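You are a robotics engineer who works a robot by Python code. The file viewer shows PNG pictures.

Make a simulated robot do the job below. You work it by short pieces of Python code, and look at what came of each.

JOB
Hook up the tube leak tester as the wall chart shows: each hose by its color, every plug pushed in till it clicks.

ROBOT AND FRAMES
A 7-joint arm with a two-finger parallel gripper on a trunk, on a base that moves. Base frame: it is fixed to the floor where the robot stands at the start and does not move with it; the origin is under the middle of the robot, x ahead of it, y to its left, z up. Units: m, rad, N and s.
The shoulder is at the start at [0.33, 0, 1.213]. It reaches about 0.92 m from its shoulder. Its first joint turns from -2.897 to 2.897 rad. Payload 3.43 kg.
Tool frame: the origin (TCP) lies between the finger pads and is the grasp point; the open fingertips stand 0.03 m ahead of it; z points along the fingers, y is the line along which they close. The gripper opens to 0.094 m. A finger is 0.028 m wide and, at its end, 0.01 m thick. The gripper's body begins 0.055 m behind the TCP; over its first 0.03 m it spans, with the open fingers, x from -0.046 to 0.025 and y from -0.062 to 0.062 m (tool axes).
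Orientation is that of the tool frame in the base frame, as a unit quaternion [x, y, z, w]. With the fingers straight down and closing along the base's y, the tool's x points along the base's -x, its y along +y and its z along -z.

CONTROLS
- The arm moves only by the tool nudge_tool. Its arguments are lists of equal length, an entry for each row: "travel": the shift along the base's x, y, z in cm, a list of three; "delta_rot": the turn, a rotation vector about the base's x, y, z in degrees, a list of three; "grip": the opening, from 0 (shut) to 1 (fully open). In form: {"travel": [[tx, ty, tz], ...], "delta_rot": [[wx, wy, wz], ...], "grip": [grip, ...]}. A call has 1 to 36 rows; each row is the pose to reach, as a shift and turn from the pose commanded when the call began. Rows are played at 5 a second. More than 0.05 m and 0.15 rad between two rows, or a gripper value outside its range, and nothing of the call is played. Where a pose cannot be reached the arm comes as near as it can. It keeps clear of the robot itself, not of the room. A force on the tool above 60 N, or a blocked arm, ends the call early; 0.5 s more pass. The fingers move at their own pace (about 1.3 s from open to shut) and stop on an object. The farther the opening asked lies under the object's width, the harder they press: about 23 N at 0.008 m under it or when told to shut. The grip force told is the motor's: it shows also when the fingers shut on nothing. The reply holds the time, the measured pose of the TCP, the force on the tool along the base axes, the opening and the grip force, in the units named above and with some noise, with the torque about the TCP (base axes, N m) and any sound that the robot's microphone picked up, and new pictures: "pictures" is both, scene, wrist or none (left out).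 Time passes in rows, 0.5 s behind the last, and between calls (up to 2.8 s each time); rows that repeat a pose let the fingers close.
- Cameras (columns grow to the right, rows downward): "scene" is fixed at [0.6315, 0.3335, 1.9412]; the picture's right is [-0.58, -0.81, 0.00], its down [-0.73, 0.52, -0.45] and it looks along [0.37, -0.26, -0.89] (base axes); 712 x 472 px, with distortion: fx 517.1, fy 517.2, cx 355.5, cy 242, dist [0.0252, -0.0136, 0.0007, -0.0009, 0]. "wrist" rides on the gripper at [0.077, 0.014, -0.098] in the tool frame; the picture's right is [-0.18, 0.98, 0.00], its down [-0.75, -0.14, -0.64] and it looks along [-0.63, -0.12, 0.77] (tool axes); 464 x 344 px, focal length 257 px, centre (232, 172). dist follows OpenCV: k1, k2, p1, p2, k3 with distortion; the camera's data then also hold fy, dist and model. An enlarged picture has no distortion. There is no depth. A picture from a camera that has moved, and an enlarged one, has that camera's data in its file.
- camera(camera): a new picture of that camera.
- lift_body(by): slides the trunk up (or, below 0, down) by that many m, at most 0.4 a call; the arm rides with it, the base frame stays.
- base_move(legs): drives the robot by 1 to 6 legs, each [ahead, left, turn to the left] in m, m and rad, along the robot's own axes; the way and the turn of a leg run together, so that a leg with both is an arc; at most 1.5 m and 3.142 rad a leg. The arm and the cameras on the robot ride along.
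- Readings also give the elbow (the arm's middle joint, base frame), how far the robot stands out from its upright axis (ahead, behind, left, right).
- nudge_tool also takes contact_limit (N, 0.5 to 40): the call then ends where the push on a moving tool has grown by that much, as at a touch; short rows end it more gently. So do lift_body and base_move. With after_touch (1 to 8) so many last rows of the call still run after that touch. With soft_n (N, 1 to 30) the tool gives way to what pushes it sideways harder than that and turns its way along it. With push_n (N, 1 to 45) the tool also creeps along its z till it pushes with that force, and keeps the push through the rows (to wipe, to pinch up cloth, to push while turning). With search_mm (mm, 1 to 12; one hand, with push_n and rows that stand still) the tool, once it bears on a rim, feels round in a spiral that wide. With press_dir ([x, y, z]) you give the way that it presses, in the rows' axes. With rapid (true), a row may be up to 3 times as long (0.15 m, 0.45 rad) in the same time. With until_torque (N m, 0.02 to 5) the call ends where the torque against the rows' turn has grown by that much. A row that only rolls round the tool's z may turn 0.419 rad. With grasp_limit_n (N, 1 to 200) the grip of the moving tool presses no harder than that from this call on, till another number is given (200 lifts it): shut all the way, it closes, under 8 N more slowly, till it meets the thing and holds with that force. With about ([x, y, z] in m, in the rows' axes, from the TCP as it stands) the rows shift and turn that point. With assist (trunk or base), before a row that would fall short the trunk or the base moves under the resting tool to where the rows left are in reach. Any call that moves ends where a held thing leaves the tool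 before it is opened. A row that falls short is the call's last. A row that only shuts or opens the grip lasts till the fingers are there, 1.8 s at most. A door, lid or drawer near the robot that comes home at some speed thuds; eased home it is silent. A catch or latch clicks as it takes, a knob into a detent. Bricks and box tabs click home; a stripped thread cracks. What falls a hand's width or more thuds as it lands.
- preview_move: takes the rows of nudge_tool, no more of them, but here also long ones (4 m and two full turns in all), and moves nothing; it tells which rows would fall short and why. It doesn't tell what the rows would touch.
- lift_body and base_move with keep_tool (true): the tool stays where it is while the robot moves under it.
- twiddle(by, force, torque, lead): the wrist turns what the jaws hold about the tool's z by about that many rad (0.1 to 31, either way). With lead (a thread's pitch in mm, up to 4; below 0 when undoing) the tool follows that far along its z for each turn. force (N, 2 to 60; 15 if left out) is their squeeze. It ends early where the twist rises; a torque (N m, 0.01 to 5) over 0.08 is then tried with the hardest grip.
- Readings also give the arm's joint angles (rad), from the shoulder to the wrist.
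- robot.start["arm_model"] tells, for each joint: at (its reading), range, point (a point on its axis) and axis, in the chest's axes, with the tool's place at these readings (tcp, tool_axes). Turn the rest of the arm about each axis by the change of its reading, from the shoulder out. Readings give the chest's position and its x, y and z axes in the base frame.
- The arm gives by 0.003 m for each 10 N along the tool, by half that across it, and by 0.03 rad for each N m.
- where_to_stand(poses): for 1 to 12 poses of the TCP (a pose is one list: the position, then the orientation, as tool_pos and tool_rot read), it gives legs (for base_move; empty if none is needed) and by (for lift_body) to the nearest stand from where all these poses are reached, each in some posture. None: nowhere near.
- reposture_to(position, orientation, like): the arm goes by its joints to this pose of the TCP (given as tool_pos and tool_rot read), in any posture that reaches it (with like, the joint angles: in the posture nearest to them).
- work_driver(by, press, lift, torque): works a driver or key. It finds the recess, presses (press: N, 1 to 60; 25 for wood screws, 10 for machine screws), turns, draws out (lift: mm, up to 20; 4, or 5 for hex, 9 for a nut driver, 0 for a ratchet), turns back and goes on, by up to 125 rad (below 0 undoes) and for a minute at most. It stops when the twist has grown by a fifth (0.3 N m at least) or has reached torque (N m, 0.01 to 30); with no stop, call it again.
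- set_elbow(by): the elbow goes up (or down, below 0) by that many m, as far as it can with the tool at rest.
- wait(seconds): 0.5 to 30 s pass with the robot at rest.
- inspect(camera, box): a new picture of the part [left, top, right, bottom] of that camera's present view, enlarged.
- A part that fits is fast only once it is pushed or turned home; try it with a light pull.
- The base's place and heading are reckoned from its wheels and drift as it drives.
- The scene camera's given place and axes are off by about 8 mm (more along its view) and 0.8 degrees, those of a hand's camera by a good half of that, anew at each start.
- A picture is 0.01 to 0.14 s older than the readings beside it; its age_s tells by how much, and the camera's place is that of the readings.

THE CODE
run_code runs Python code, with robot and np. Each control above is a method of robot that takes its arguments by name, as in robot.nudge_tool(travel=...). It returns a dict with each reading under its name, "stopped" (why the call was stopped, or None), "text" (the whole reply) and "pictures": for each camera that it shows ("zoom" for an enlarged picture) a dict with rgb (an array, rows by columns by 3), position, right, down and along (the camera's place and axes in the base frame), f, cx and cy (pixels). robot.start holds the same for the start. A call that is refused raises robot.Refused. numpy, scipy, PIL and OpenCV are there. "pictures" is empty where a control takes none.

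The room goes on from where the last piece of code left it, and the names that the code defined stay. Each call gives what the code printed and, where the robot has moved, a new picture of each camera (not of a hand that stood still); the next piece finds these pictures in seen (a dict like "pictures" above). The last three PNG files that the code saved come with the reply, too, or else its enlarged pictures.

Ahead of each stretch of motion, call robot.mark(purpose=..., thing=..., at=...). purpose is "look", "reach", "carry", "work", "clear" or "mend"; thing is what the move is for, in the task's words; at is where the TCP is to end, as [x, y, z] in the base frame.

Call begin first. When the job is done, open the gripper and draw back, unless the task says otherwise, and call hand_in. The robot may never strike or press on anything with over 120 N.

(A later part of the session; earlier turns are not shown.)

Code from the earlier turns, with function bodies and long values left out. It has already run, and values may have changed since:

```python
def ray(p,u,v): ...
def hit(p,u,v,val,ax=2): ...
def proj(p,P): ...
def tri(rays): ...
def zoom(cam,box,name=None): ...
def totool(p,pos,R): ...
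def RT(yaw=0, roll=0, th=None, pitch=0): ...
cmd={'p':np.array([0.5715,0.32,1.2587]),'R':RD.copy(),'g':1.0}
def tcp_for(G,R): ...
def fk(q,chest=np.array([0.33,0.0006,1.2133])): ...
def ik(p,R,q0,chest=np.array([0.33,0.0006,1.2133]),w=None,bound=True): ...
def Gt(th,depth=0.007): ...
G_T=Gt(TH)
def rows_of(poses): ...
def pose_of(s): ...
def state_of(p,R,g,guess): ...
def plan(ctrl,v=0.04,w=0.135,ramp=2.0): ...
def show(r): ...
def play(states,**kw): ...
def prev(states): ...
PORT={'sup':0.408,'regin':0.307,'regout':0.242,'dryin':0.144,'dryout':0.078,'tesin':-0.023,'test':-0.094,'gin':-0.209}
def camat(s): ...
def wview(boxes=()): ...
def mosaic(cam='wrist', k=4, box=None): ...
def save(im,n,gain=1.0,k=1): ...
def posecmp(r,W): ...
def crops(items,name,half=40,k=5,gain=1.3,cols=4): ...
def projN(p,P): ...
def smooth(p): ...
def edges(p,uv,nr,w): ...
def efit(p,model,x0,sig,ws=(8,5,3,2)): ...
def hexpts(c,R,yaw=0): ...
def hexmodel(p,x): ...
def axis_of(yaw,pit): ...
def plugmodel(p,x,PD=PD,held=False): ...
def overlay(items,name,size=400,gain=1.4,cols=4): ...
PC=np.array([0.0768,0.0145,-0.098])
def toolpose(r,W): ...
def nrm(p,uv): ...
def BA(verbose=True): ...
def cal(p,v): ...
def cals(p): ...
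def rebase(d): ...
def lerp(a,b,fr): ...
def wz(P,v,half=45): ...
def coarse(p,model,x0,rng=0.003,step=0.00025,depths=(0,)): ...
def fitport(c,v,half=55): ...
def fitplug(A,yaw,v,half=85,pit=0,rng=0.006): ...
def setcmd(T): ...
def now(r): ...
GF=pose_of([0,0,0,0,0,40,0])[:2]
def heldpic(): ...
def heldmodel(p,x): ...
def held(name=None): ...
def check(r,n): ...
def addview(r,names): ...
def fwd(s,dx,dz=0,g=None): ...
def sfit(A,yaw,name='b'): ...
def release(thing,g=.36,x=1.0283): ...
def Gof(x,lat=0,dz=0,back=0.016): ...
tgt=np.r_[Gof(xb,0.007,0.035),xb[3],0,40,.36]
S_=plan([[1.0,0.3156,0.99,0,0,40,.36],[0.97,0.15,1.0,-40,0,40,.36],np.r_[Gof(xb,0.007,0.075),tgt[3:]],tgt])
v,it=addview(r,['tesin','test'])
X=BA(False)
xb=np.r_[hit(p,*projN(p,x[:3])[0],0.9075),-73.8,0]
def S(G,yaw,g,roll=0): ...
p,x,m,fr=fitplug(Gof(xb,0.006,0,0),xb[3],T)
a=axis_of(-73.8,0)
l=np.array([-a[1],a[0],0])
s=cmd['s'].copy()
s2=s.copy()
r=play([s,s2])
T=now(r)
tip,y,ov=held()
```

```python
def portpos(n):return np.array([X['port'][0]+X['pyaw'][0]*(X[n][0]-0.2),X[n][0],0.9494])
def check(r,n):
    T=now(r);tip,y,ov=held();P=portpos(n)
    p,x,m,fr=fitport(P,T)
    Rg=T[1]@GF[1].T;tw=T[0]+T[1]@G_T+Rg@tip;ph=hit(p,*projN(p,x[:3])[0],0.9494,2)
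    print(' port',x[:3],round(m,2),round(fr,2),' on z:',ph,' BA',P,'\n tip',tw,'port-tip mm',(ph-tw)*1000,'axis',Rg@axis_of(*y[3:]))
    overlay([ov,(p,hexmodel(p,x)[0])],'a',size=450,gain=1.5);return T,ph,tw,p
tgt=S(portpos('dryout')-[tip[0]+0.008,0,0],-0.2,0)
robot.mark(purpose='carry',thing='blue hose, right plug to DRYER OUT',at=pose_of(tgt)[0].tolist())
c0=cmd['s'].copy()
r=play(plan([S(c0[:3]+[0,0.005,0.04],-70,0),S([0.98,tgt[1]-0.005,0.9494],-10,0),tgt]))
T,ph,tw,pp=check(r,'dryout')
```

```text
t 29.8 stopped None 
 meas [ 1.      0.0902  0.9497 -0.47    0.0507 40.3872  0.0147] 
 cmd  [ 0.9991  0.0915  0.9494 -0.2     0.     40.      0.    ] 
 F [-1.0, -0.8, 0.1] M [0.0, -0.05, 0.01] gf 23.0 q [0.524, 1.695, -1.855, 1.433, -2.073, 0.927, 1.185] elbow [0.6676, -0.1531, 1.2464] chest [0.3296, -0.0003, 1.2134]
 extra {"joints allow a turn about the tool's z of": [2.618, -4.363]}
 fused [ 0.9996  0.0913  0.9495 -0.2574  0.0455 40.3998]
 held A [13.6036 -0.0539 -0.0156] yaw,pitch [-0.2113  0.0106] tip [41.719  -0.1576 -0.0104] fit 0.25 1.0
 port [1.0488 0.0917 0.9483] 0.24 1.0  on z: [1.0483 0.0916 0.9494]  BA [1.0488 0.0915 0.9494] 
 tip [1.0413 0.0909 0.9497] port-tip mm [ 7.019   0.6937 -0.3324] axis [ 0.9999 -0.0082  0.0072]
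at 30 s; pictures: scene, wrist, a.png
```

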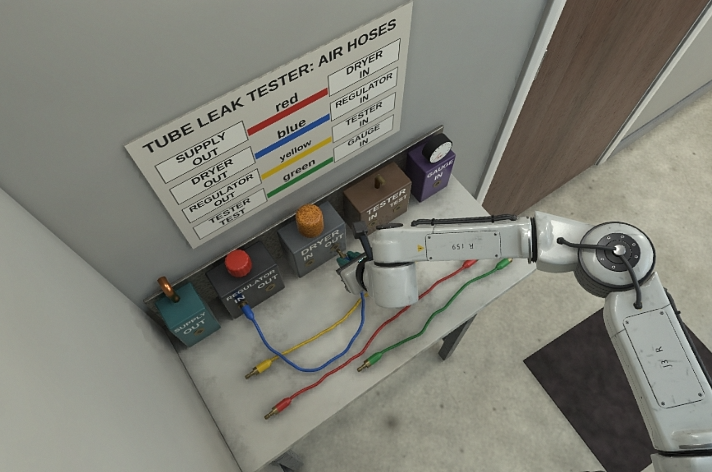

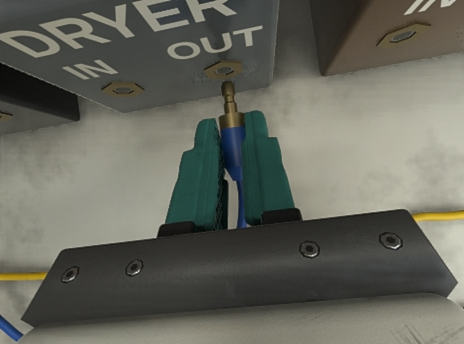

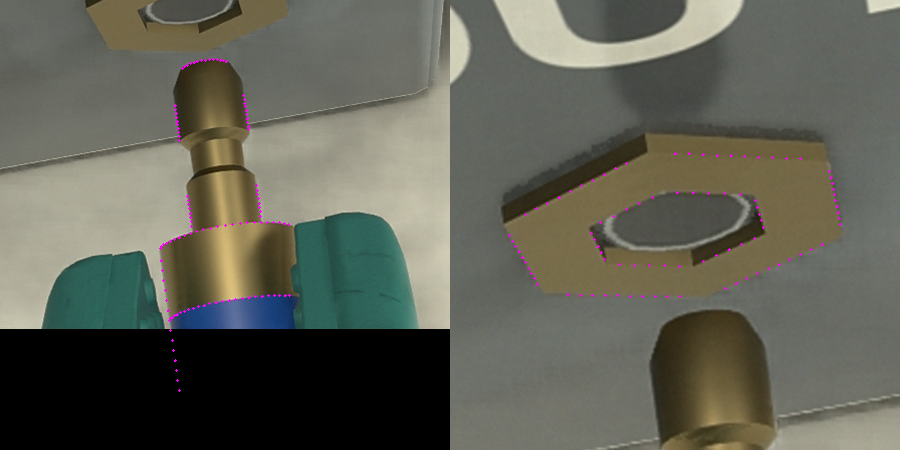

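```python
def insert(thing,ph,tw):
    d=ph-tw;s0=cmd['s'].copy();s0[1]+=d[1];s0[2]+=d[2];seat=d[0]+0.0216
    robot.mark(purpose='work',thing='push '+thing+' in till it clicks',at=pose_of(fwd(s0,seat))[0].tolist())
    xs=list(np.linspace(0.002,seat-0.004,8))+[seat+e for e in(-0.0015,0.001,0.003,0.0045,0.0057)]
    r=play([fwd(s0,e,-0.0001*max(0,(e-seat+0.004)*1000)) for e in xs],contact_limit=30);now(r)
    a=zoom('wrist',[170,50,290,140])['rgb']
    if r.get('heard') and r['stopped'] is None:
        s1=fwd(s0,seat-0.0032)
        robot.mark(purpose='work',thing='light pull on '+thing,at=pose_of(s1)[0].tolist())
        r=play(lerp(cmd['s'],s1,[.5,.85,1]));T=now(r)
        save(np.hstack([a,zoom('wrist',[170,50,290,140])['rgb']]),'a',1.5,1.5)
    else: save(a,'a',1.5,2)
    return r,fwd(s0,seat)
r,sseat=insert('blue plug in DRYER OUT',ph,tw);print(sseat)
zb=zoom('scene',[360,195,540,315],'b')
```

```text
t 32.5 stopped None 
 meas [ 1.0291  0.09    0.9496 -0.4014 -0.0986 39.7707  0.0147] 
 cmd  [ 1.0334  0.0922  0.9481 -0.2     0.     40.      0.    ] 
 F [-14.1, -1.7, 2.0] M [-0.04, 0.21, 0.0] gf 23.5 q [0.476, 1.667, -1.845, 1.286, -2.012, 0.904, 1.065] elbow [0.677, -0.1381, 1.2385] chest [0.3299, 0.0008, 1.2122]
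 extra {"joints allow a turn about the tool's z of": [2.618, -4.189], 'heard': 'snap'}
 fused [ 1.0281  0.0919  0.9498 -0.3363 -0.1407 39.7982]
t 33.3 stopped None 
 meas [ 1.0282  0.0927  0.9486 -0.3621  0.0118 40.6025  0.0147] 
 cmd  [ 1.0245  0.0922  0.9491 -0.2     0.     40.      0.    ] 
 F [8.8, 0.0, -1.4] M [-0.02, -0.12, 0.0] gf 23.4 q [0.483, 1.669, -1.847, 1.306, -2.035, 0.899, 1.089] elbow [0.674, -0.1395, 1.2388] chest [0.3313, -0.0006, 1.2126]
 extra {"joints allow a turn about the tool's z of": [2.618, -4.189]}
 fused [ 1.028   0.0927  0.9494 -0.277  -0.064  40.5459]
[ 1.0277  0.0922  0.9491 -0.2     0.     40.      0.    ]
at 33 s; pictures: scene, wrist, a.png, b.png
```

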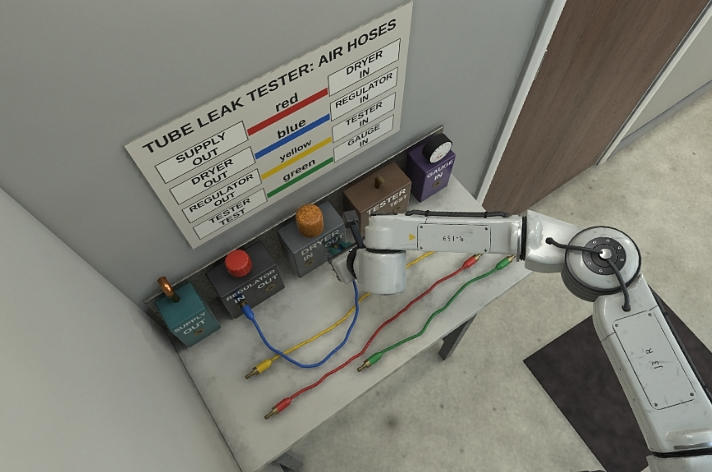

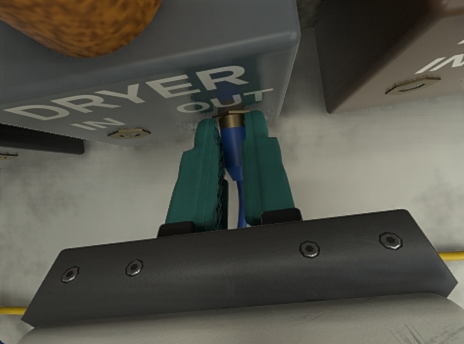

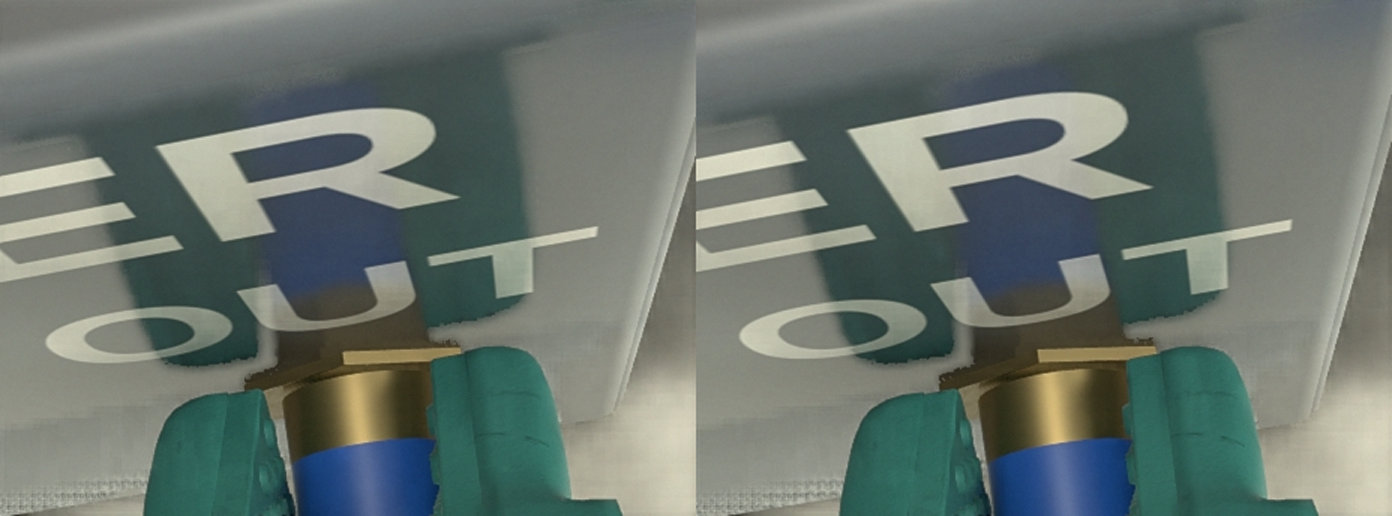

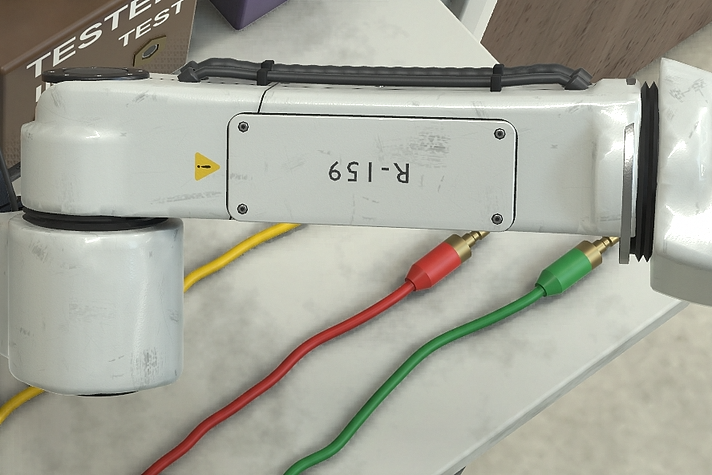

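```python
r=release('blue hose, right plug',x=sseat[0])
def goto_plug(thing,xp,lat=0,hz=1.0):
    c=cmd['s'].copy();tgt=S(Gof(xp,lat,0.03),xp[3],.36)
    robot.mark(purpose='reach',thing=thing,at=pose_of(S(Gof(xp,lat),xp[3],0))[0].tolist())
    w1=c.copy();w1[:3]-=0.05*cmd['R'][:,2]
    w3=S(Gof(xp,lat,0.075),xp[3],.36);w2=(w1+w3)/2;w2[2]=hz;w2[0]=min(w2[0],0.97)
    r=play(plan([w1,w2,w3,tgt]));T=now(r)
    p,x,m,fr=fitplug(xp[:3],xp[3],T);x[:3]=hit(p,*projN(p,x[:3])[0],0.9075);print(' plug',x,round(m,2),round(fr,2));overlay([(p,plugmodel(p,x)[0])],'a')
    return r,T,x
r,T,xp=goto_plug('yellow hose, right plug',np.r_[X['yR'],0.9075,-90,0])
zb=zoom('scene',[215,260,395,390],'b')
```

```text
t 34.2 stopped None 
 meas [ 1.0275  0.0913  0.9495 -0.2547 -0.029  40.1328  0.0337] 
 cmd  [ 1.0277  0.0922  0.9491 -0.2     0.     40.      0.36  ] 
 F [0.4, 0.6, -0.4] M [0.0, -0.02, 0.02] gf 0.0 q [0.476, 1.677, -1.862, 1.293, -2.011, 0.888, 1.08] elbow [0.6736, -0.1403, 1.2417] chest [0.3294, 0.0006, 1.2137]
 extra {"joints allow a turn about the tool's z of": [2.618, -4.189]}
t 37.6 stopped None 
 meas [  0.9296  -0.1414   0.9367 -90.18    -0.0203  40.2777   0.0337] 
 cmd  [  0.9292  -0.1417   0.9375 -90.       0.      40.       0.36  ] 
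 F [-0.9, -0.2, -0.3] M [-0.01, 0.01, -0.03] gf 0.0 q [0.541, 1.662, -1.932, 1.086, -1.92, 1.662, 2.124] elbow [0.6679, -0.1594, 1.234] chest [0.3296, 0.0006, 1.2137]
 extra {"joints allow a turn about the tool's z of": [0.873, -5.061]}
 fused [  0.9304  -0.1413   0.9368 -90.0288  -0.119   40.1501]
 plug [  0.9289  -0.1574   0.9075 -90.2329   0.0001] 0.24 1.0
at 38 s; pictures: scene, wrist, a.png, b.png
```

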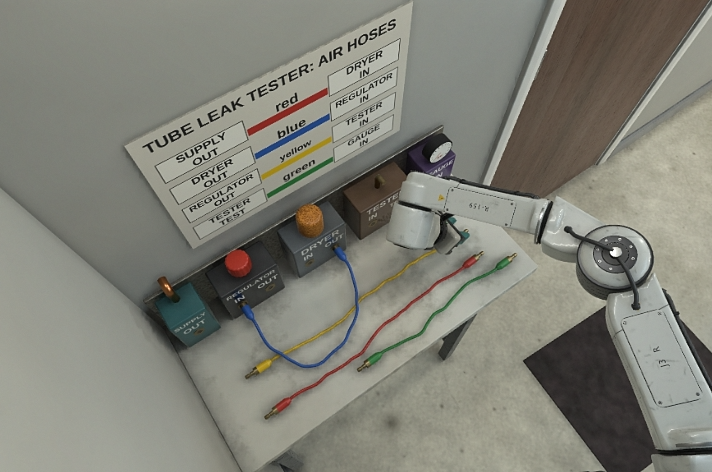

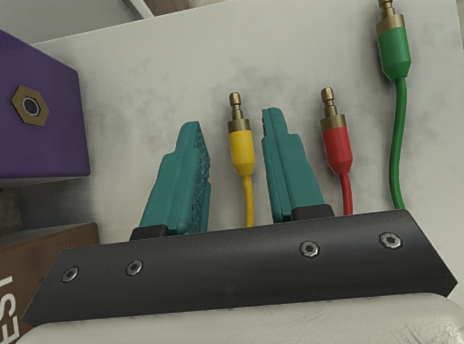

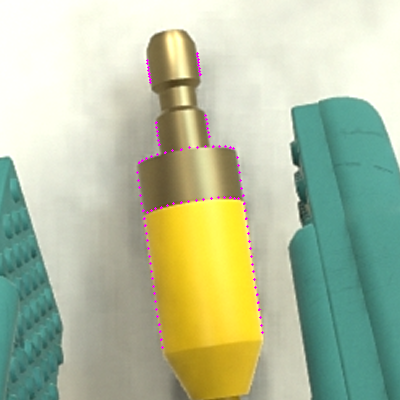

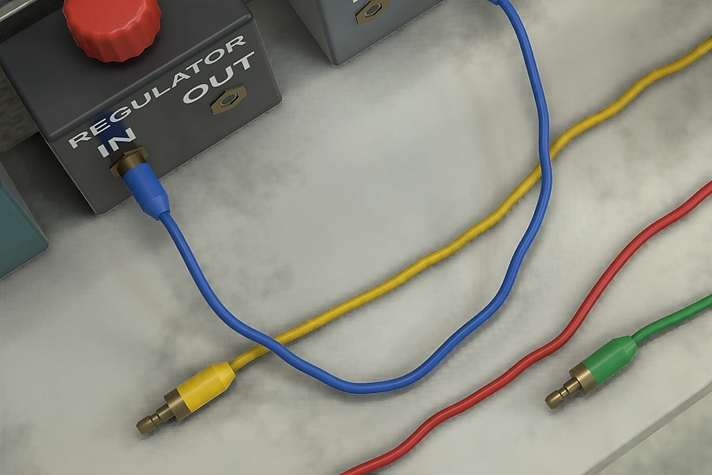

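```python
v,it=addview(r,['gin']);X=BA(False);print({n:X[n] for n in PORT},X['port'],X['pyaw'],X['vp',v])
def grasp(thing,xp,back=0.0162):
    robot.mark(purpose='reach',thing=thing,at=pose_of(S(Gof(xp),xp[3],0))[0].tolist())
    s=S(Gof(xp,0,0.0,back),xp[3],.36);rows=lerp(cmd['s'],s,[.3,.65,.88,.97,1]);s2=s.copy();s2[6]=0
    r=play(rows+[s2]);T=now(r);tip,y,ov=held();overlay([ov],'a');return r,tip
def carry(thing,n,tip,mid=None,roll=0):
    tgt=S(portpos(n)-[tip[0]+0.008,0,0],-0.2,0,roll);c0=cmd['s'].copy()
    robot.mark(purpose='carry',thing=thing,at=pose_of(tgt)[0].tolist())
    mid=mid or [S(c0[:3]+[0,0,0.04],c0[3]*0.95,0),S([0.975,tgt[1],0.9494],c0[3]*0.1,0,roll)]
    r=play(plan(mid+[tgt]));return (r,)+check(r,n)
r,tip=grasp('yellow hose, right plug',xp)
if 0.013<r['gripper_width']<0.016 and 0.0415<tip[0]<0.047:
    r,T,ph,tw,pp=carry('yellow hose, right plug to TESTER IN','tesin',tip)
```

```text
gin [ 1.0478 -0.1865  0.9483] 0.23 0.94
{'sup': array([0.414]), 'regin': array([0.316]), 'regout': array([0.2519]), 'dryin': array([0.156]), 'dryout': array([0.0916]), 'tesin': array([-0.0071]), 'test': array([-0.0752]), 'gin': array([-0.1863])} [1.0495 0.9496] [0.0071] [ 0.0001 -0.0002  0.0002]
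t 39.5 stopped None 
 meas [  0.9273  -0.1411   0.9075 -90.3116  -0.145   40.0981   0.0144] 
 cmd  [  0.929   -0.1412   0.9075 -90.2329   0.      40.       0.    ] 
 F [0.0, -0.5, -0.9] M [0.0, -0.02, 0.0] gf 22.9 q [0.529, 1.616, -1.953, 1.065, -1.941, 1.632, 2.145] elbow [0.6667, -0.1573, 1.2162] chest [0.3295, 0.0006, 1.2137]
 extra {"joints allow a turn about the tool's z of": [0.873, -5.061]}
 fused [  0.928   -0.1405   0.9076 -90.3321  -0.2071  40.105 ]
 held A [17.4686  0.1796  0.0177] yaw,pitch [0.2253 0.1092] tip [45.584   0.2902  0.0714] fit 0.25 0.98
t 42.6 stopped None 
 meas [ 0.9964 -0.0069  0.9493 -0.4019 -0.0961 40.4953  0.0144] 
 cmd  [ 0.9944 -0.0071  0.9494 -0.2     0.     40.      0.    ] 
 F [-0.5, -0.3, -0.8] M [-0.01, -0.02, -0.02] gf 23.5 q [0.71, 1.744, -1.92, 1.478, -2.0, 0.784, 1.066] elbow [0.634, -0.2126, 1.2615] chest [0.3295, 0.0005, 1.2133]
 extra {"joints allow a turn about the tool's z of": [2.793, -4.363]}
 fused [ 0.9958 -0.0069  0.9496 -0.264  -0.0746 40.5325]
 held A [17.409  -0.1688  0.0027] yaw,pitch [-0.1685  0.0872] tip [45.5245 -0.2514  0.0455] fit 0.24 0.99
 port [ 1.0484 -0.0071  0.9486] 0.24 0.99  on z: [ 1.048  -0.0072  0.9494]  BA [ 1.048  -0.0071  0.9494] 
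 tip [ 1.0413 -0.0074  0.9501] port-tip mm [ 6.7461  0.1459 -0.7165] axis [ 0.9999 -0.0075  0.0108]
at 43 s; pictures: scene, wrist, a.png
```

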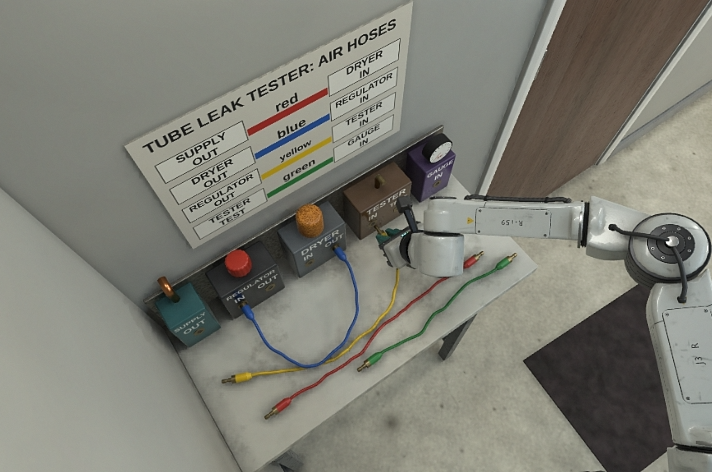

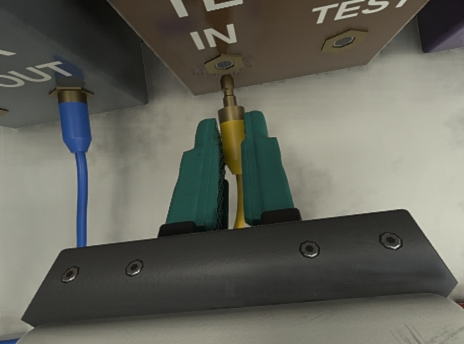

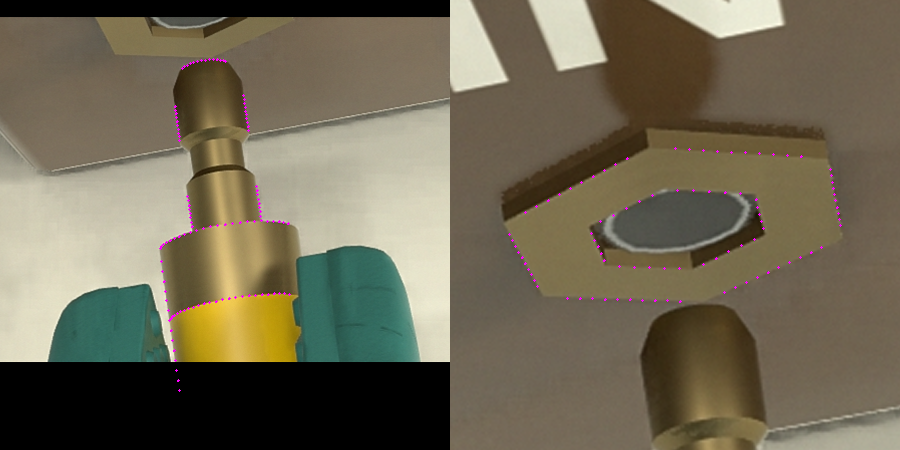

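```python
r,sseat=insert('yellow plug in TESTER IN',ph+[0.0008,0,0.0002],tw);print(sseat)
zb=zoom('scene',[180,290,400,430],'b')
```

```text
t 45.6 stopped None 
 meas [ 1.0248 -0.0084  0.9482 -0.5471 -0.1692 39.3701  0.0145] 
 cmd  [ 1.0293 -0.0069  0.9479 -0.2     0.     40.      0.    ] 
 F [-18.1, -1.5, 4.1] M [-0.07, 0.33, -0.03] gf 23.0 q [0.658, 1.709, -1.911, 1.33, -1.909, 0.777, 0.93] elbow [0.6446, -0.1986, 1.2493] chest [0.3299, 0.0014, 1.212]
 extra {"joints allow a turn about the tool's z of": [2.793, -4.014], 'heard': 'snap'}
 fused [ 1.024  -0.0071  0.9484 -0.4851 -0.2813 39.3773]
t 46.3 stopped None 
 meas [ 1.0248 -0.0085  0.9482 -0.3622  0.0107 40.2403  0.0145] 
 cmd  [ 1.0204 -0.0069  0.9489 -0.2     0.     40.      0.    ] 
 F [4.9, 0.5, -0.5] M [0.01, -0.08, 0.03] gf 22.9 q [0.667, 1.712, -1.911, 1.351, -1.939, 0.766, 0.96] elbow [0.6426, -0.2016, 1.2531] chest [0.3308, 0.0008, 1.2128]
 extra {"joints allow a turn about the tool's z of": [2.793, -4.014]}
 fused [ 1.0236 -0.0078  0.949  -0.3843 -0.1164 40.3154]
[ 1.0236 -0.0069  0.9489 -0.2     0.     40.      0.    ]
at 46 s; pictures: scene, wrist, a.png, b.png
```

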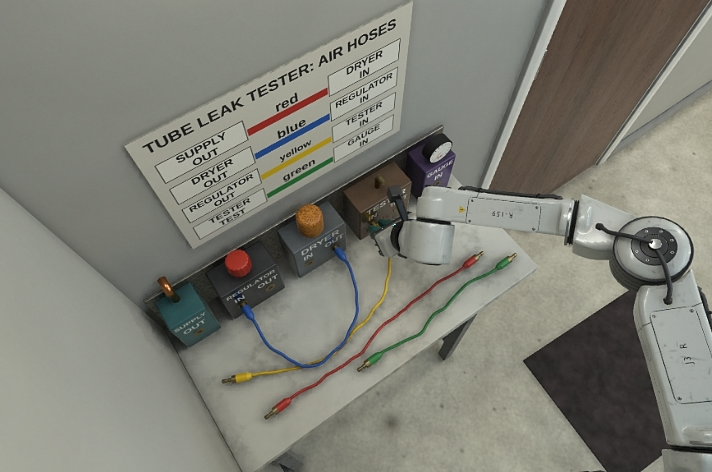

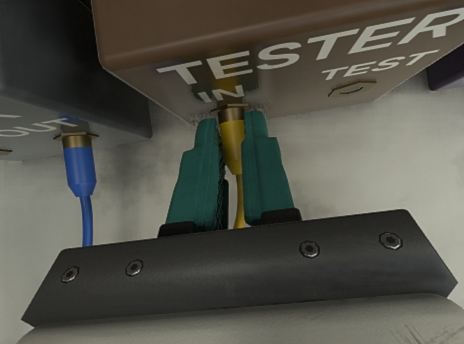

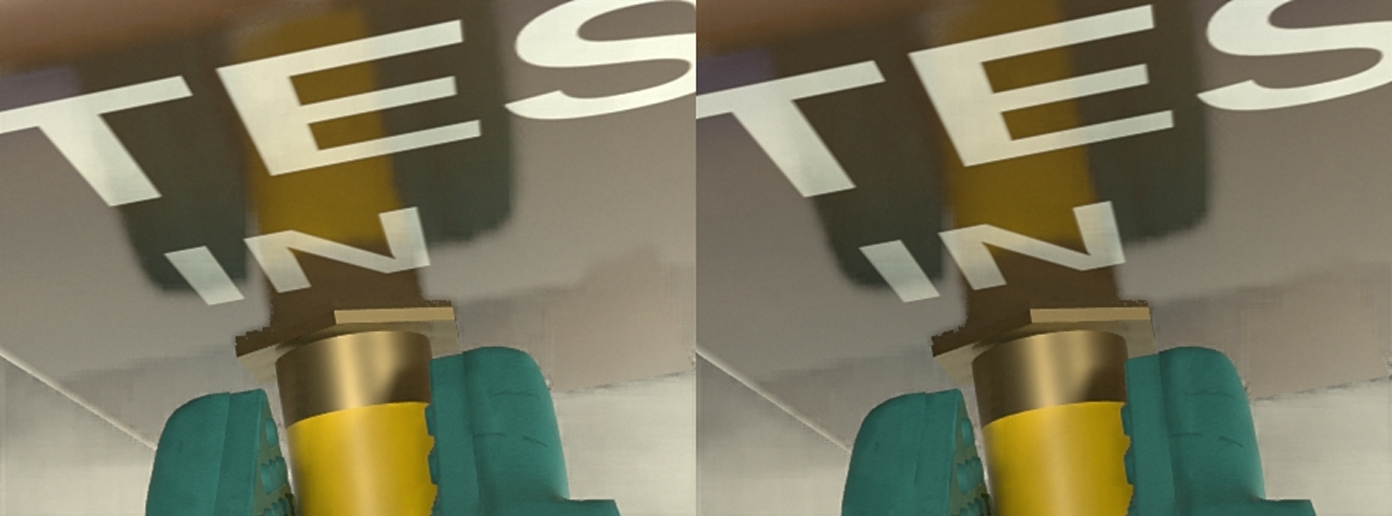

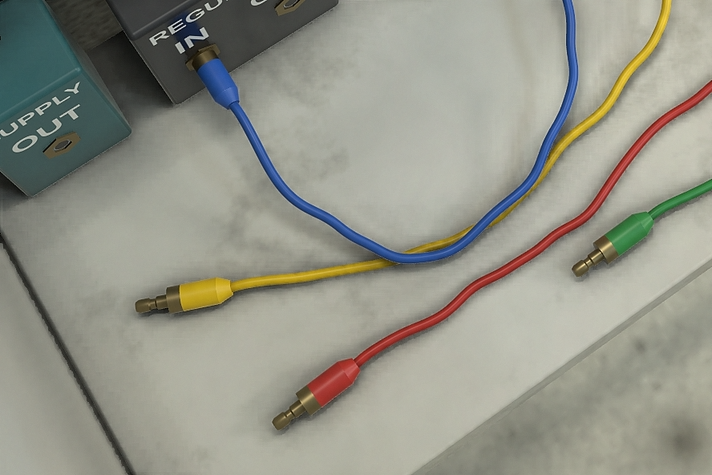

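```python
def sguess(z,tipuv,enduv):
    cb=cals(z);a=hit(cb,*tipuv,.9075);b=hit(cb,*enduv,.9075);return sfit(a+(b-a)*28/60,np.degrees(np.arctan2(*(a-b)[1::-1])),'c')[0]
xs=sguess(zb,(136,307),(232,287))
r=release('yellow hose, right plug',x=sseat[0])
r,T,xp=goto_plug('yellow hose, left plug',xs)
```

```text
scene plug [ 0.9412  0.4025  0.9075 66.1409 -0.    ] 0.17 0.99
t 47.2 stopped None 
 meas [ 1.0239 -0.0077  0.9476 -0.3622  0.0107 40.2403  0.0337] 
 cmd  [ 1.0236 -0.0069  0.9489 -0.2     0.     40.      0.36  ] 
 F [-0.8, 0.1, 0.1] M [0.0, 0.0, 0.01] gf 0.1 q [0.665, 1.71, -1.911, 1.347, -1.941, 0.766, 0.96] elbow [0.6426, -0.2016, 1.2531] chest [0.3306, 0.0001, 1.2127]
 extra {"joints allow a turn about the tool's z of": [2.793, -4.014]}
t 50.2 stopped None 
 meas [ 0.9347  0.3869  0.9351 65.9358 -0.2505 40.1187  0.0337] 
 cmd  [ 0.9348  0.3879  0.9375 66.1409  0.     40.      0.36  ] 
 F [0.0, -0.3, 0.4] M [-0.01, -0.03, -0.02] gf 0.0 q [0.147, 1.44, -1.688, 1.052, -1.407, 0.73, -0.347] elbow [0.7013, -0.0161, 1.1593] chest [0.3305, -0.0001, 1.2118]
 extra {"joints allow a turn about the tool's z of": [4.189, -2.618]}
 fused [ 0.9353  0.388   0.9347 66.1063 -0.244  40.1029]
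 plug [ 0.9418  0.4031  0.9075 66.2838  0.0001] 0.25 1.0
at 50 s; pictures: scene, wrist, c.png, a.png
```

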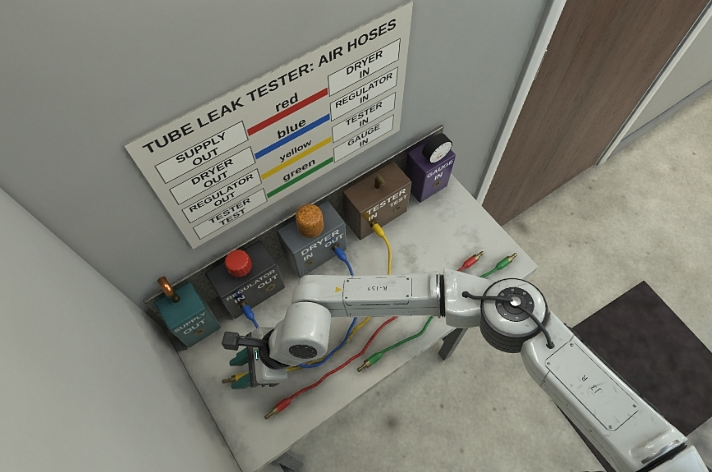

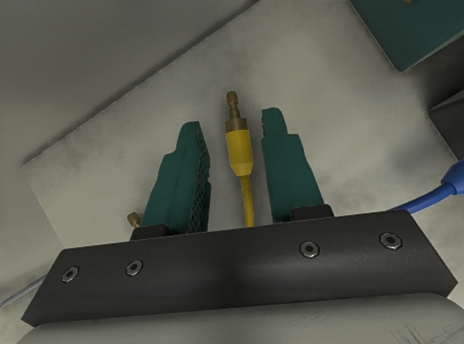

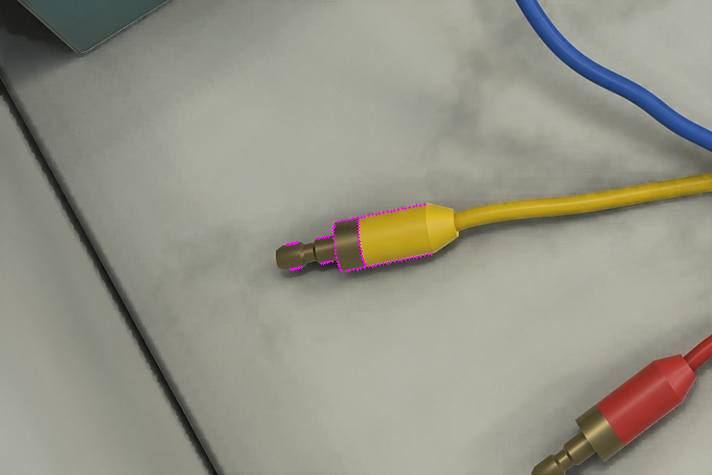

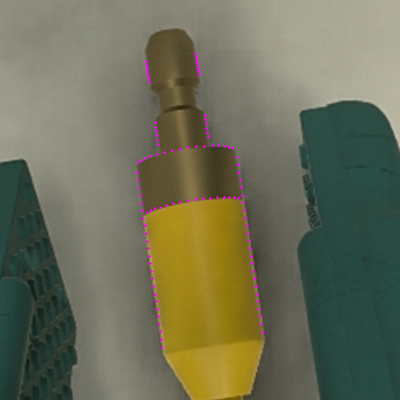

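```python
def grasp(thing,xp,back=0.016,dz=0.0006):
    robot.mark(purpose='reach',thing=thing,at=pose_of(S(Gof(xp),xp[3],0))[0].tolist())
    s=S(Gof(xp,0,dz,back),xp[3],.36)
    r=play(lerp(cmd['s'],s,[.3,.65,.88,.97,1]));T=now(r);G=T[0]+T[1]@G_T
    p,x,m,fr=fitplug(xp[:3],xp[3],T,rng=0.003);x[:3]=hit(p,*projN(p,x[:3])[0],0.9075);d=Gof(x,0,0,back)-G;print(' plug',x,round(fr,2),'corr mm',d*1000)
    s2=s.copy();s2[:3]+=np.clip(d*0.8,-0.003,0.003);s2[6]=0
    r=play([s2]*3);T=now(r);tip,y,ov=held();overlay([ov],'a');return r,tip
r,tip=grasp('yellow hose, left plug',xp,dz=0.002)
if 0.013<r['gripper_width']<0.016 and 0.0415<tip[0]<0.047:
    r,T,ph,tw,pp=carry('yellow hose, left plug to REGULATOR OUT','regout',tip,mid=[S([0.925,0.38,0.96],50,0),S([0.92,0.31,1.01],15,0),S([0.955,0.252,0.985],0,0),S([0.982,0.252,0.9494],0,0)])
```

```text
t 51.6 stopped None 
 meas [ 0.9361  0.3869  0.9083 65.8455 -0.2177 40.1402  0.0337] 
 cmd  [ 0.9354  0.3884  0.9095 66.2838  0.     40.      0.36  ] 
 F [0.0, 1.0, 0.0] M [0.02, 0.01, 0.02] gf 0.0 q [0.138, 1.398, -1.698, 1.023, -1.414, 0.703, -0.375] elbow [0.6955, -0.0125, 1.1448] chest [0.3305, -0.0001, 1.2118]
 extra {"joints allow a turn about the tool's z of": [3.491, -2.618]}
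 fused [ 0.9365  0.3881  0.9093 65.9042 -0.2246 40.0708]
 plug [ 0.9424  0.4025  0.9075 66.2257  0.0001] 1.0 corr mm [-0.5644 -0.2598 -1.81  ]
t 52.4 stopped None 
 meas [ 0.9363  0.3864  0.9085 66.3209 -0.1203 40.1683  0.015 ] 
 cmd  [ 0.9349  0.3882  0.9081 66.2838  0.     40.      0.    ] 
 F [-0.7, -0.5, -0.5] M [0.01, 0.0, 0.01] gf 22.8 q [0.138, 1.393, -1.693, 1.019, -1.407, 0.707, -0.394] elbow [0.696, -0.0126, 1.1421] chest [0.3305, -0.0001, 1.2118]
 extra {'mean force': [0.24, -0.14, 0.29], "joints allow a turn about the tool's z of": [3.491, -2.618]}
 fused [ 0.9359  0.3871  0.9089 66.4468 -0.2202 40.143 ]
 held A [15.8836  0.0189 -0.1034] yaw,pitch [ 0.0726 -0.309 ] tip [43.9988  0.0545 -0.2551] fit 0.26 0.79
t 55.2 stopped None 
 meas [ 0.9976  0.2505  0.9478 -0.186  -0.1761 39.9861  0.015 ] 
 cmd  [ 0.9979  0.2519  0.9494 -0.2     0.     40.      0.    ] 
 F [-0.2, -0.8, -0.2] M [-0.01, -0.04, 0.0] gf 23.0 q [0.129, 1.723, -1.953, 1.201, -1.99, 0.988, 1.318] elbow [0.698, -0.0106, 1.2556] chest [0.3303, -0.0, 1.2131]
 extra {"joints allow a turn about the tool's z of": [2.269, -4.363]}
 fused [ 0.9972  0.2506  0.9485 -0.1443 -0.2469 39.9906]
 held A [16.4955  0.3271 -2.4576] yaw,pitch [0.5192 1.0819] tip [44.605   0.5818 -1.9267] fit 0.24 1.0
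 port [1.0509 0.2525 0.9484] 0.25 1.0  on z: [1.0504 0.2524 0.9494]  BA [1.0499 0.2519 0.9494] 
 tip [1.0418 0.251  0.9466] port-tip mm [8.6298 1.3975 2.8384] axis [0.9998 0.0066 0.0187]
at 55 s; pictures: scene, wrist, a.png
```

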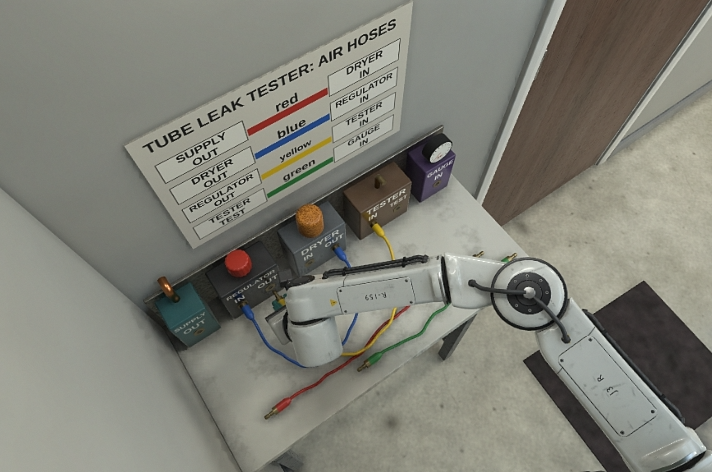

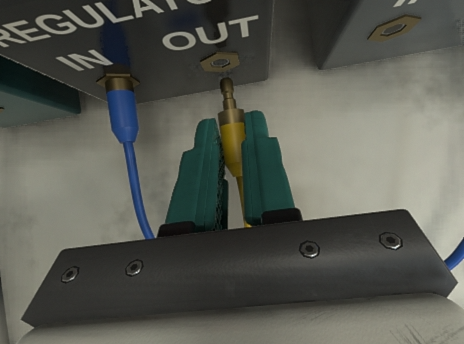

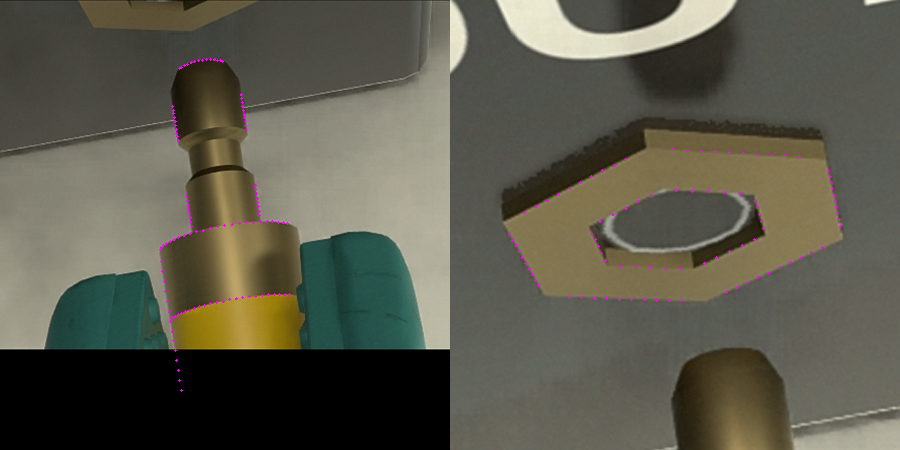

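```python
T,ph,tw,pp=check(r,'regout')
r,sseat=insert('yellow plug in REGULATOR OUT',ph+[0,-0.0002,-0.0004],tw);print(sseat)
zb=zoom('scene',[230,280,450,430],'b')
```

```text
fused [ 0.9972  0.2506  0.9485 -0.1443 -0.2469 39.9906]
 held A [16.4976  0.3281 -2.4741] yaw,pitch [0.5165 1.103 ] tip [44.6069  0.5815 -1.9329] fit 0.24 1.0
 port [1.0509 0.2525 0.9484] 0.25 1.0  on z: [1.0504 0.2524 0.9494]  BA [1.0499 0.2519 0.9494] 
 tip [1.0418 0.251  0.9466] port-tip mm [8.6246 1.3999 2.8446] axis [0.9998 0.0066 0.019 ]
t 57.9 stopped None 
 meas [ 1.0261  0.2513  0.9509 -0.6637 -0.493  39.4108  0.0148] 
 cmd  [ 1.0338  0.2531  0.9509 -0.2     0.     40.      0.    ] 
 F [-18.0, -6.2, 1.2] M [-0.11, 0.32, -0.11] gf 23.1 q [0.084, 1.681, -1.93, 1.025, -1.934, 0.967, 1.173] elbow [0.7032, 0.0016, 1.2419] chest [0.3292, -0.0008, 1.2127]
 extra {"joints allow a turn about the tool's z of": [1.92, -4.189], 'heard': 'snap'}
 fused [ 1.0266  0.2529  0.9505 -0.5238 -0.4798 39.388 ]
t 58.7 stopped None 
 meas [ 1.0271  0.2517  0.9503 -0.5487 -0.1657 40.1335  0.0148] 
 cmd  [ 1.0249  0.2531  0.9518 -0.2     0.     40.      0.    ] 
 F [1.7, -2.6, -1.2] M [-0.03, 0.03, -0.03] gf 22.6 q [0.091, 1.684, -1.934, 1.045, -1.955, 0.96, 1.199] elbow [0.7053, 0.0017, 1.2438] chest [0.3308, 0.0005, 1.213]
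 extra {"joints allow a turn about the tool's z of": [1.92, -4.189]}
 fused [ 1.027   0.2532  0.95   -0.4003 -0.2891 40.1558]
[ 1.0281  0.2531  0.9518 -0.2     0.     40.      0.    ]
at 59 s; pictures: scene, wrist, a.png, b.png
```

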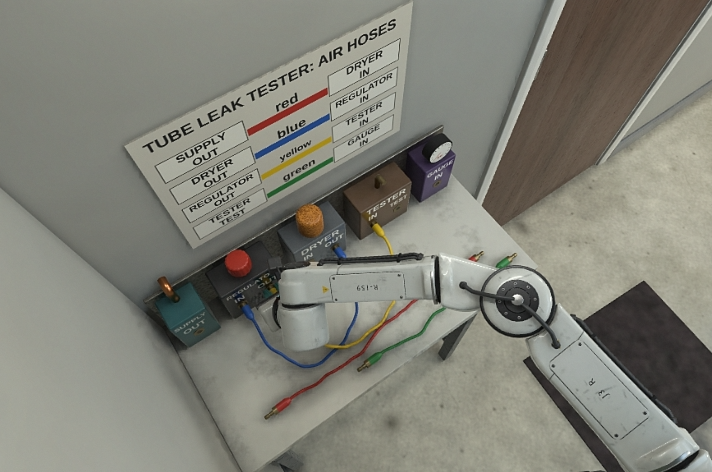

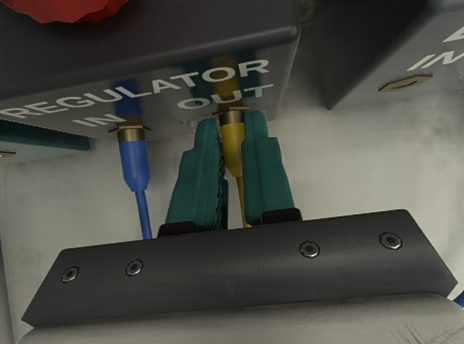

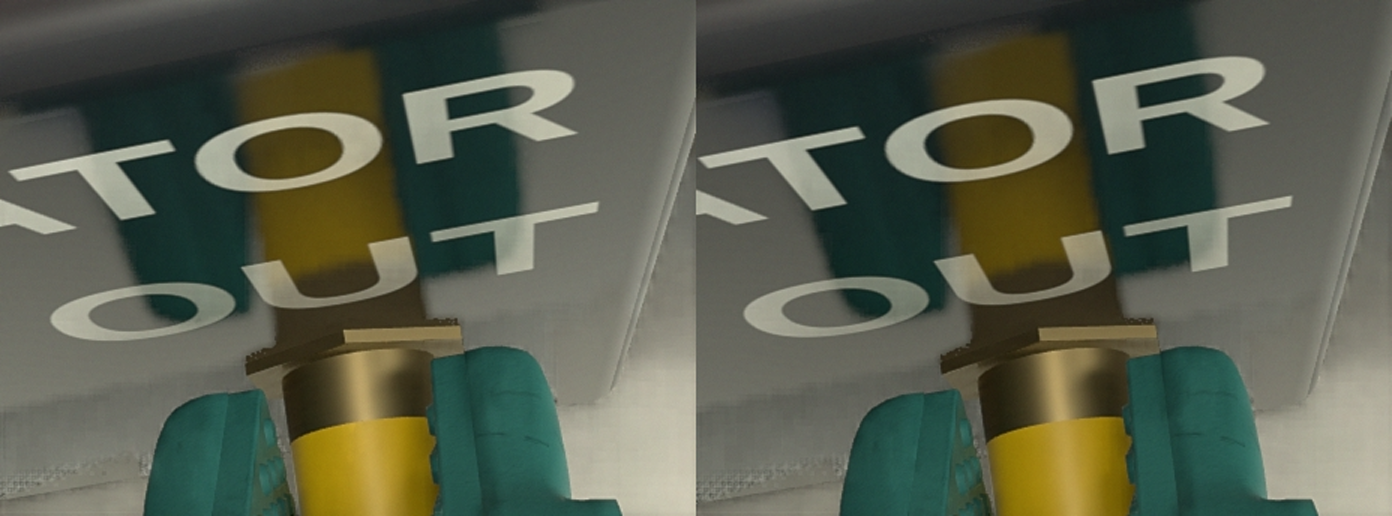

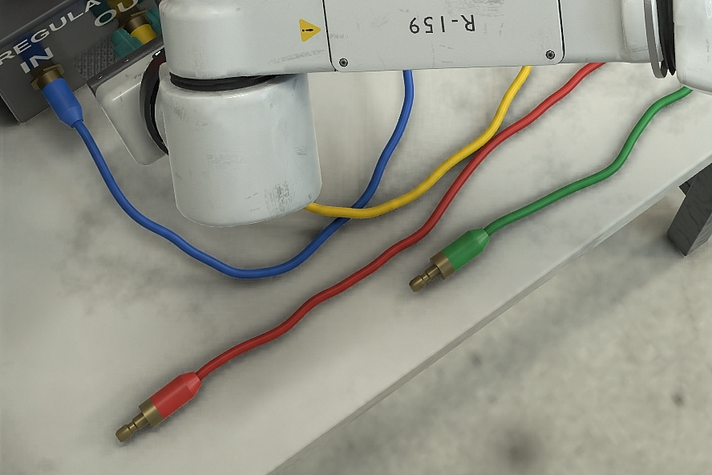

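```python
r=play([fwd(cmd['s'],-0.0018,-0.0005)]);T=now(r)
if r['wrist_force'][0]>3.5:
    xs=sguess(zb,(119,438),(197,376))
    r=release('yellow hose, left plug',x=1.0268)
    r,T,xp=goto_plug('red hose, left plug',xs)
```

```text
t 59.2 stopped None 
 meas [ 1.0269  0.2516  0.9502 -0.1869 -0.1754 40.4953  0.0148] 
 cmd  [ 1.0231  0.2531  0.9513 -0.2     0.     40.      0.    ] 
 F [8.9, 1.4, -4.3] M [0.05, -0.09, 0.07] gf 23.1 q [0.096, 1.688, -1.936, 1.056, -1.962, 0.955, 1.206] elbow [0.7011, 0.0004, 1.2428] chest [0.3311, 0.0006, 1.2128]
 extra {"joints allow a turn about the tool's z of": [2.269, -4.189]}
 fused [ 1.027   0.2528  0.9506 -0.1486 -0.0727 40.5246]
scene plug [ 0.8456  0.367   0.9075 92.3213  0.    ] 0.24 1.0
t 60.0 stopped None 
 meas [ 1.0273  0.253   0.9506 -0.3623  0.0103 40.1327  0.0336] 
 cmd  [ 1.0268  0.2531  0.9513 -0.2     0.     40.      0.36  ] 
 F [-0.4, 0.8, -0.5] M [-0.01, 0.02, -0.01] gf 0.0 q [0.093, 1.686, -1.932, 1.047, -1.953, 0.956, 1.196] elbow [0.7042, -0.0013, 1.2429] chest [0.3303, 0.0005, 1.2131]
 extra {"joints allow a turn about the tool's z of": [1.92, -4.189]}
t 64.1 stopped None 
 meas [ 0.8459  0.3498  0.9384 92.0693 -0.2363 40.0173  0.0336] 
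 cmd  [ 0.8462  0.3511  0.9375 92.3213  0.     40.      0.36  ] 
 F [0.2, -1.0, -0.4] M [-0.03, -0.01, 0.04] gf 0.1 q [0.319, 1.384, -1.663, 1.292, -1.23, 0.892, -0.826] elbow [0.6887, -0.0796, 1.1435] chest [0.3298, -0.0, 1.2126]
 extra {"joints allow a turn about the tool's z of": [4.887, -2.094]}
 fused [ 0.8461  0.3505  0.938  92.1367 -0.267  40.024 ]
 plug [ 0.8451  0.3676  0.9075 92.0851  0.0001] 0.26 1.0
at 64 s; pictures: scene, wrist, c.png, a.png
```

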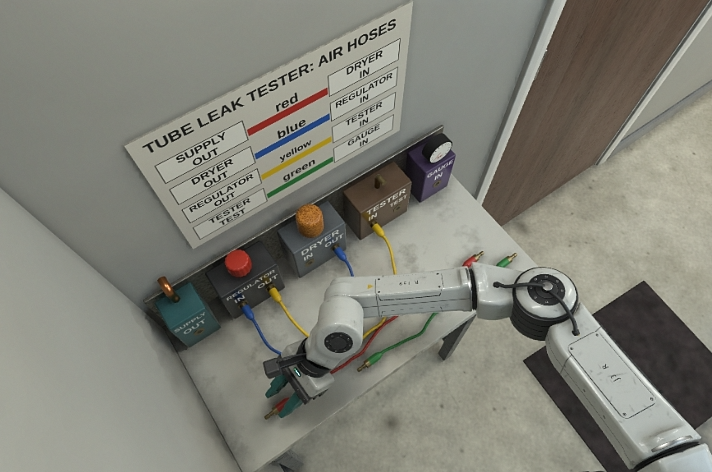

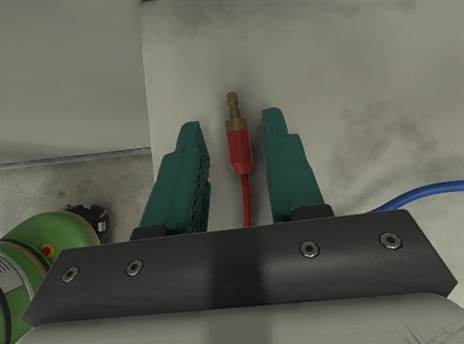

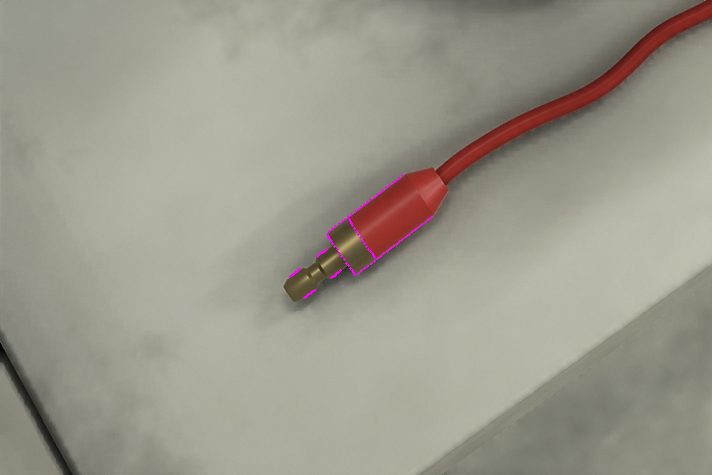

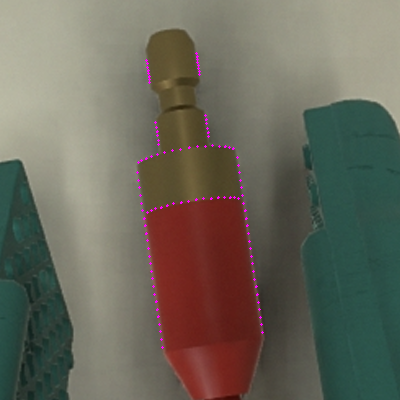

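```python
Wc=cal(wview(),T);print('table left edge',hit(Wc,141,2,0.8995),'front',hit(Wc,150,160,0.8995),'wall foot',hit(Wc,100,153,0.0),hit(Wc,100,150,0.1))
mid=[S([0.85,0.355,0.955],85,0,0),S([0.91,0.39,0.975],35,0,14),S([0.972,0.414,0.9494],4,0,18)]
tg=S([0.999,0.414,0.9494],0,0,18)
q=r['joint angles']
for s in plan(mid+[tg])+[fwd(tg,0.035)]:
    p_,R_,_=pose_of(s);q,e=ik(p_,R_,q);P,_=fk(q);f_=P[5]-P[4]
    a6=np.cross(f_,R_[:,2]);a6/=np.linalg.norm(a6)
    pts=[p_+R_@np.array([a,b,c]) for a in(-.046,.025) for b in(-.047,.047) for c in(-.055,-.11)]
    print(s[:5].round(3),q.round(2),'body',round(max(x[1] for x in pts),3),'wrist',round(P[5][1]+0.062,3),'cam',round((p_+R_@PC)[1]+0.025,3))
prev(plan(mid+[tg])+[fwd(tg,0.036)])
```

```text
table left edge [0.7811 0.4781 0.8995] front [0.7753 0.3558 0.8995] wall foot [0.1428 0.5006 0.    ] [0.21   0.4979 0.1   ]
[ 0.848  0.353  0.943 89.286  0.206] [ 0.32  1.4  -1.67  1.3  -1.25  0.87 -0.75] body 0.327 wrist 0.273 cam 0.364
[ 0.855  0.357  0.951 82.532  1.34 ] [ 0.31  1.44 -1.69  1.33 -1.28  0.81 -0.58] body 0.337 wrist 0.278 cam 0.366
[ 0.862  0.362  0.957 75.108  3.012] [ 0.3   1.48 -1.71  1.34 -1.33  0.76 -0.39] body 0.348 wrist 0.285 cam 0.368
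[ 0.871  0.367  0.962 67.732  4.89 ] [ 0.28  1.52 -1.74  1.34 -1.37  0.72 -0.2 ] body 0.358 wrist 0.292 cam 0.369
[ 0.88   0.372  0.965 60.389  6.891] [ 0.26  1.55 -1.77  1.34 -1.42  0.68 -0.  ] body 0.368 wrist 0.3 cam 0.369
[ 0.889  0.377  0.967 53.047  8.899] [ 0.24  1.59 -1.79  1.33 -1.47  0.65  0.2 ] body 0.377 wrist 0.309 cam 0.369
[ 0.898  0.383  0.969 45.676 10.794] [ 0.2   1.62 -1.82  1.32 -1.54  0.63  0.41] body 0.385 wrist 0.32 cam 0.368
[ 0.909  0.388  0.969 38.271 12.55 ] [ 0.17  1.65 -1.85  1.3  -1.62  0.62  0.63] body 0.394 wrist 0.331 cam 0.368
[ 0.921  0.393  0.968 30.824 14.124] [ 0.12  1.67 -1.87  1.27 -1.7   0.63  0.85] body 0.402 wrist 0.345 cam 0.368
[ 0.934  0.399  0.965 23.331 15.452] [ 0.07  1.68 -1.89  1.22 -1.79  0.66  1.05] body 0.41 wrist 0.36 cam 0.369
[ 0.949  0.405  0.959 15.789 16.471] [ 0.02  1.68 -1.9   1.16 -1.86  0.7   1.22] body 0.418 wrist 0.379 cam 0.372
[ 0.967  0.41   0.954  8.229 17.357] [-0.05  1.66 -1.91  1.06 -1.9   0.74  1.35] body 0.432 wrist 0.398 cam 0.375
[ 0.988  0.413  0.95   2.167 17.913] [-0.12  1.64 -1.92  0.93 -1.9   0.78  1.39] body 0.444 wrist 0.414 cam 0.378
[ 0.999  0.414  0.949  0.    18.   ] [-0.14  1.62 -1.91  0.86 -1.89  0.79  1.38] body 0.447 wrist 0.42 cam 0.379
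[ 1.034  0.414  0.949  0.    18.   ] [-0.21  1.55 -1.84  0.62 -1.81  0.75  1.15] body 0.447 wrist 0.42 cam 0.379
every row is in reach
at 64 s; pictures: scene, wrist
```

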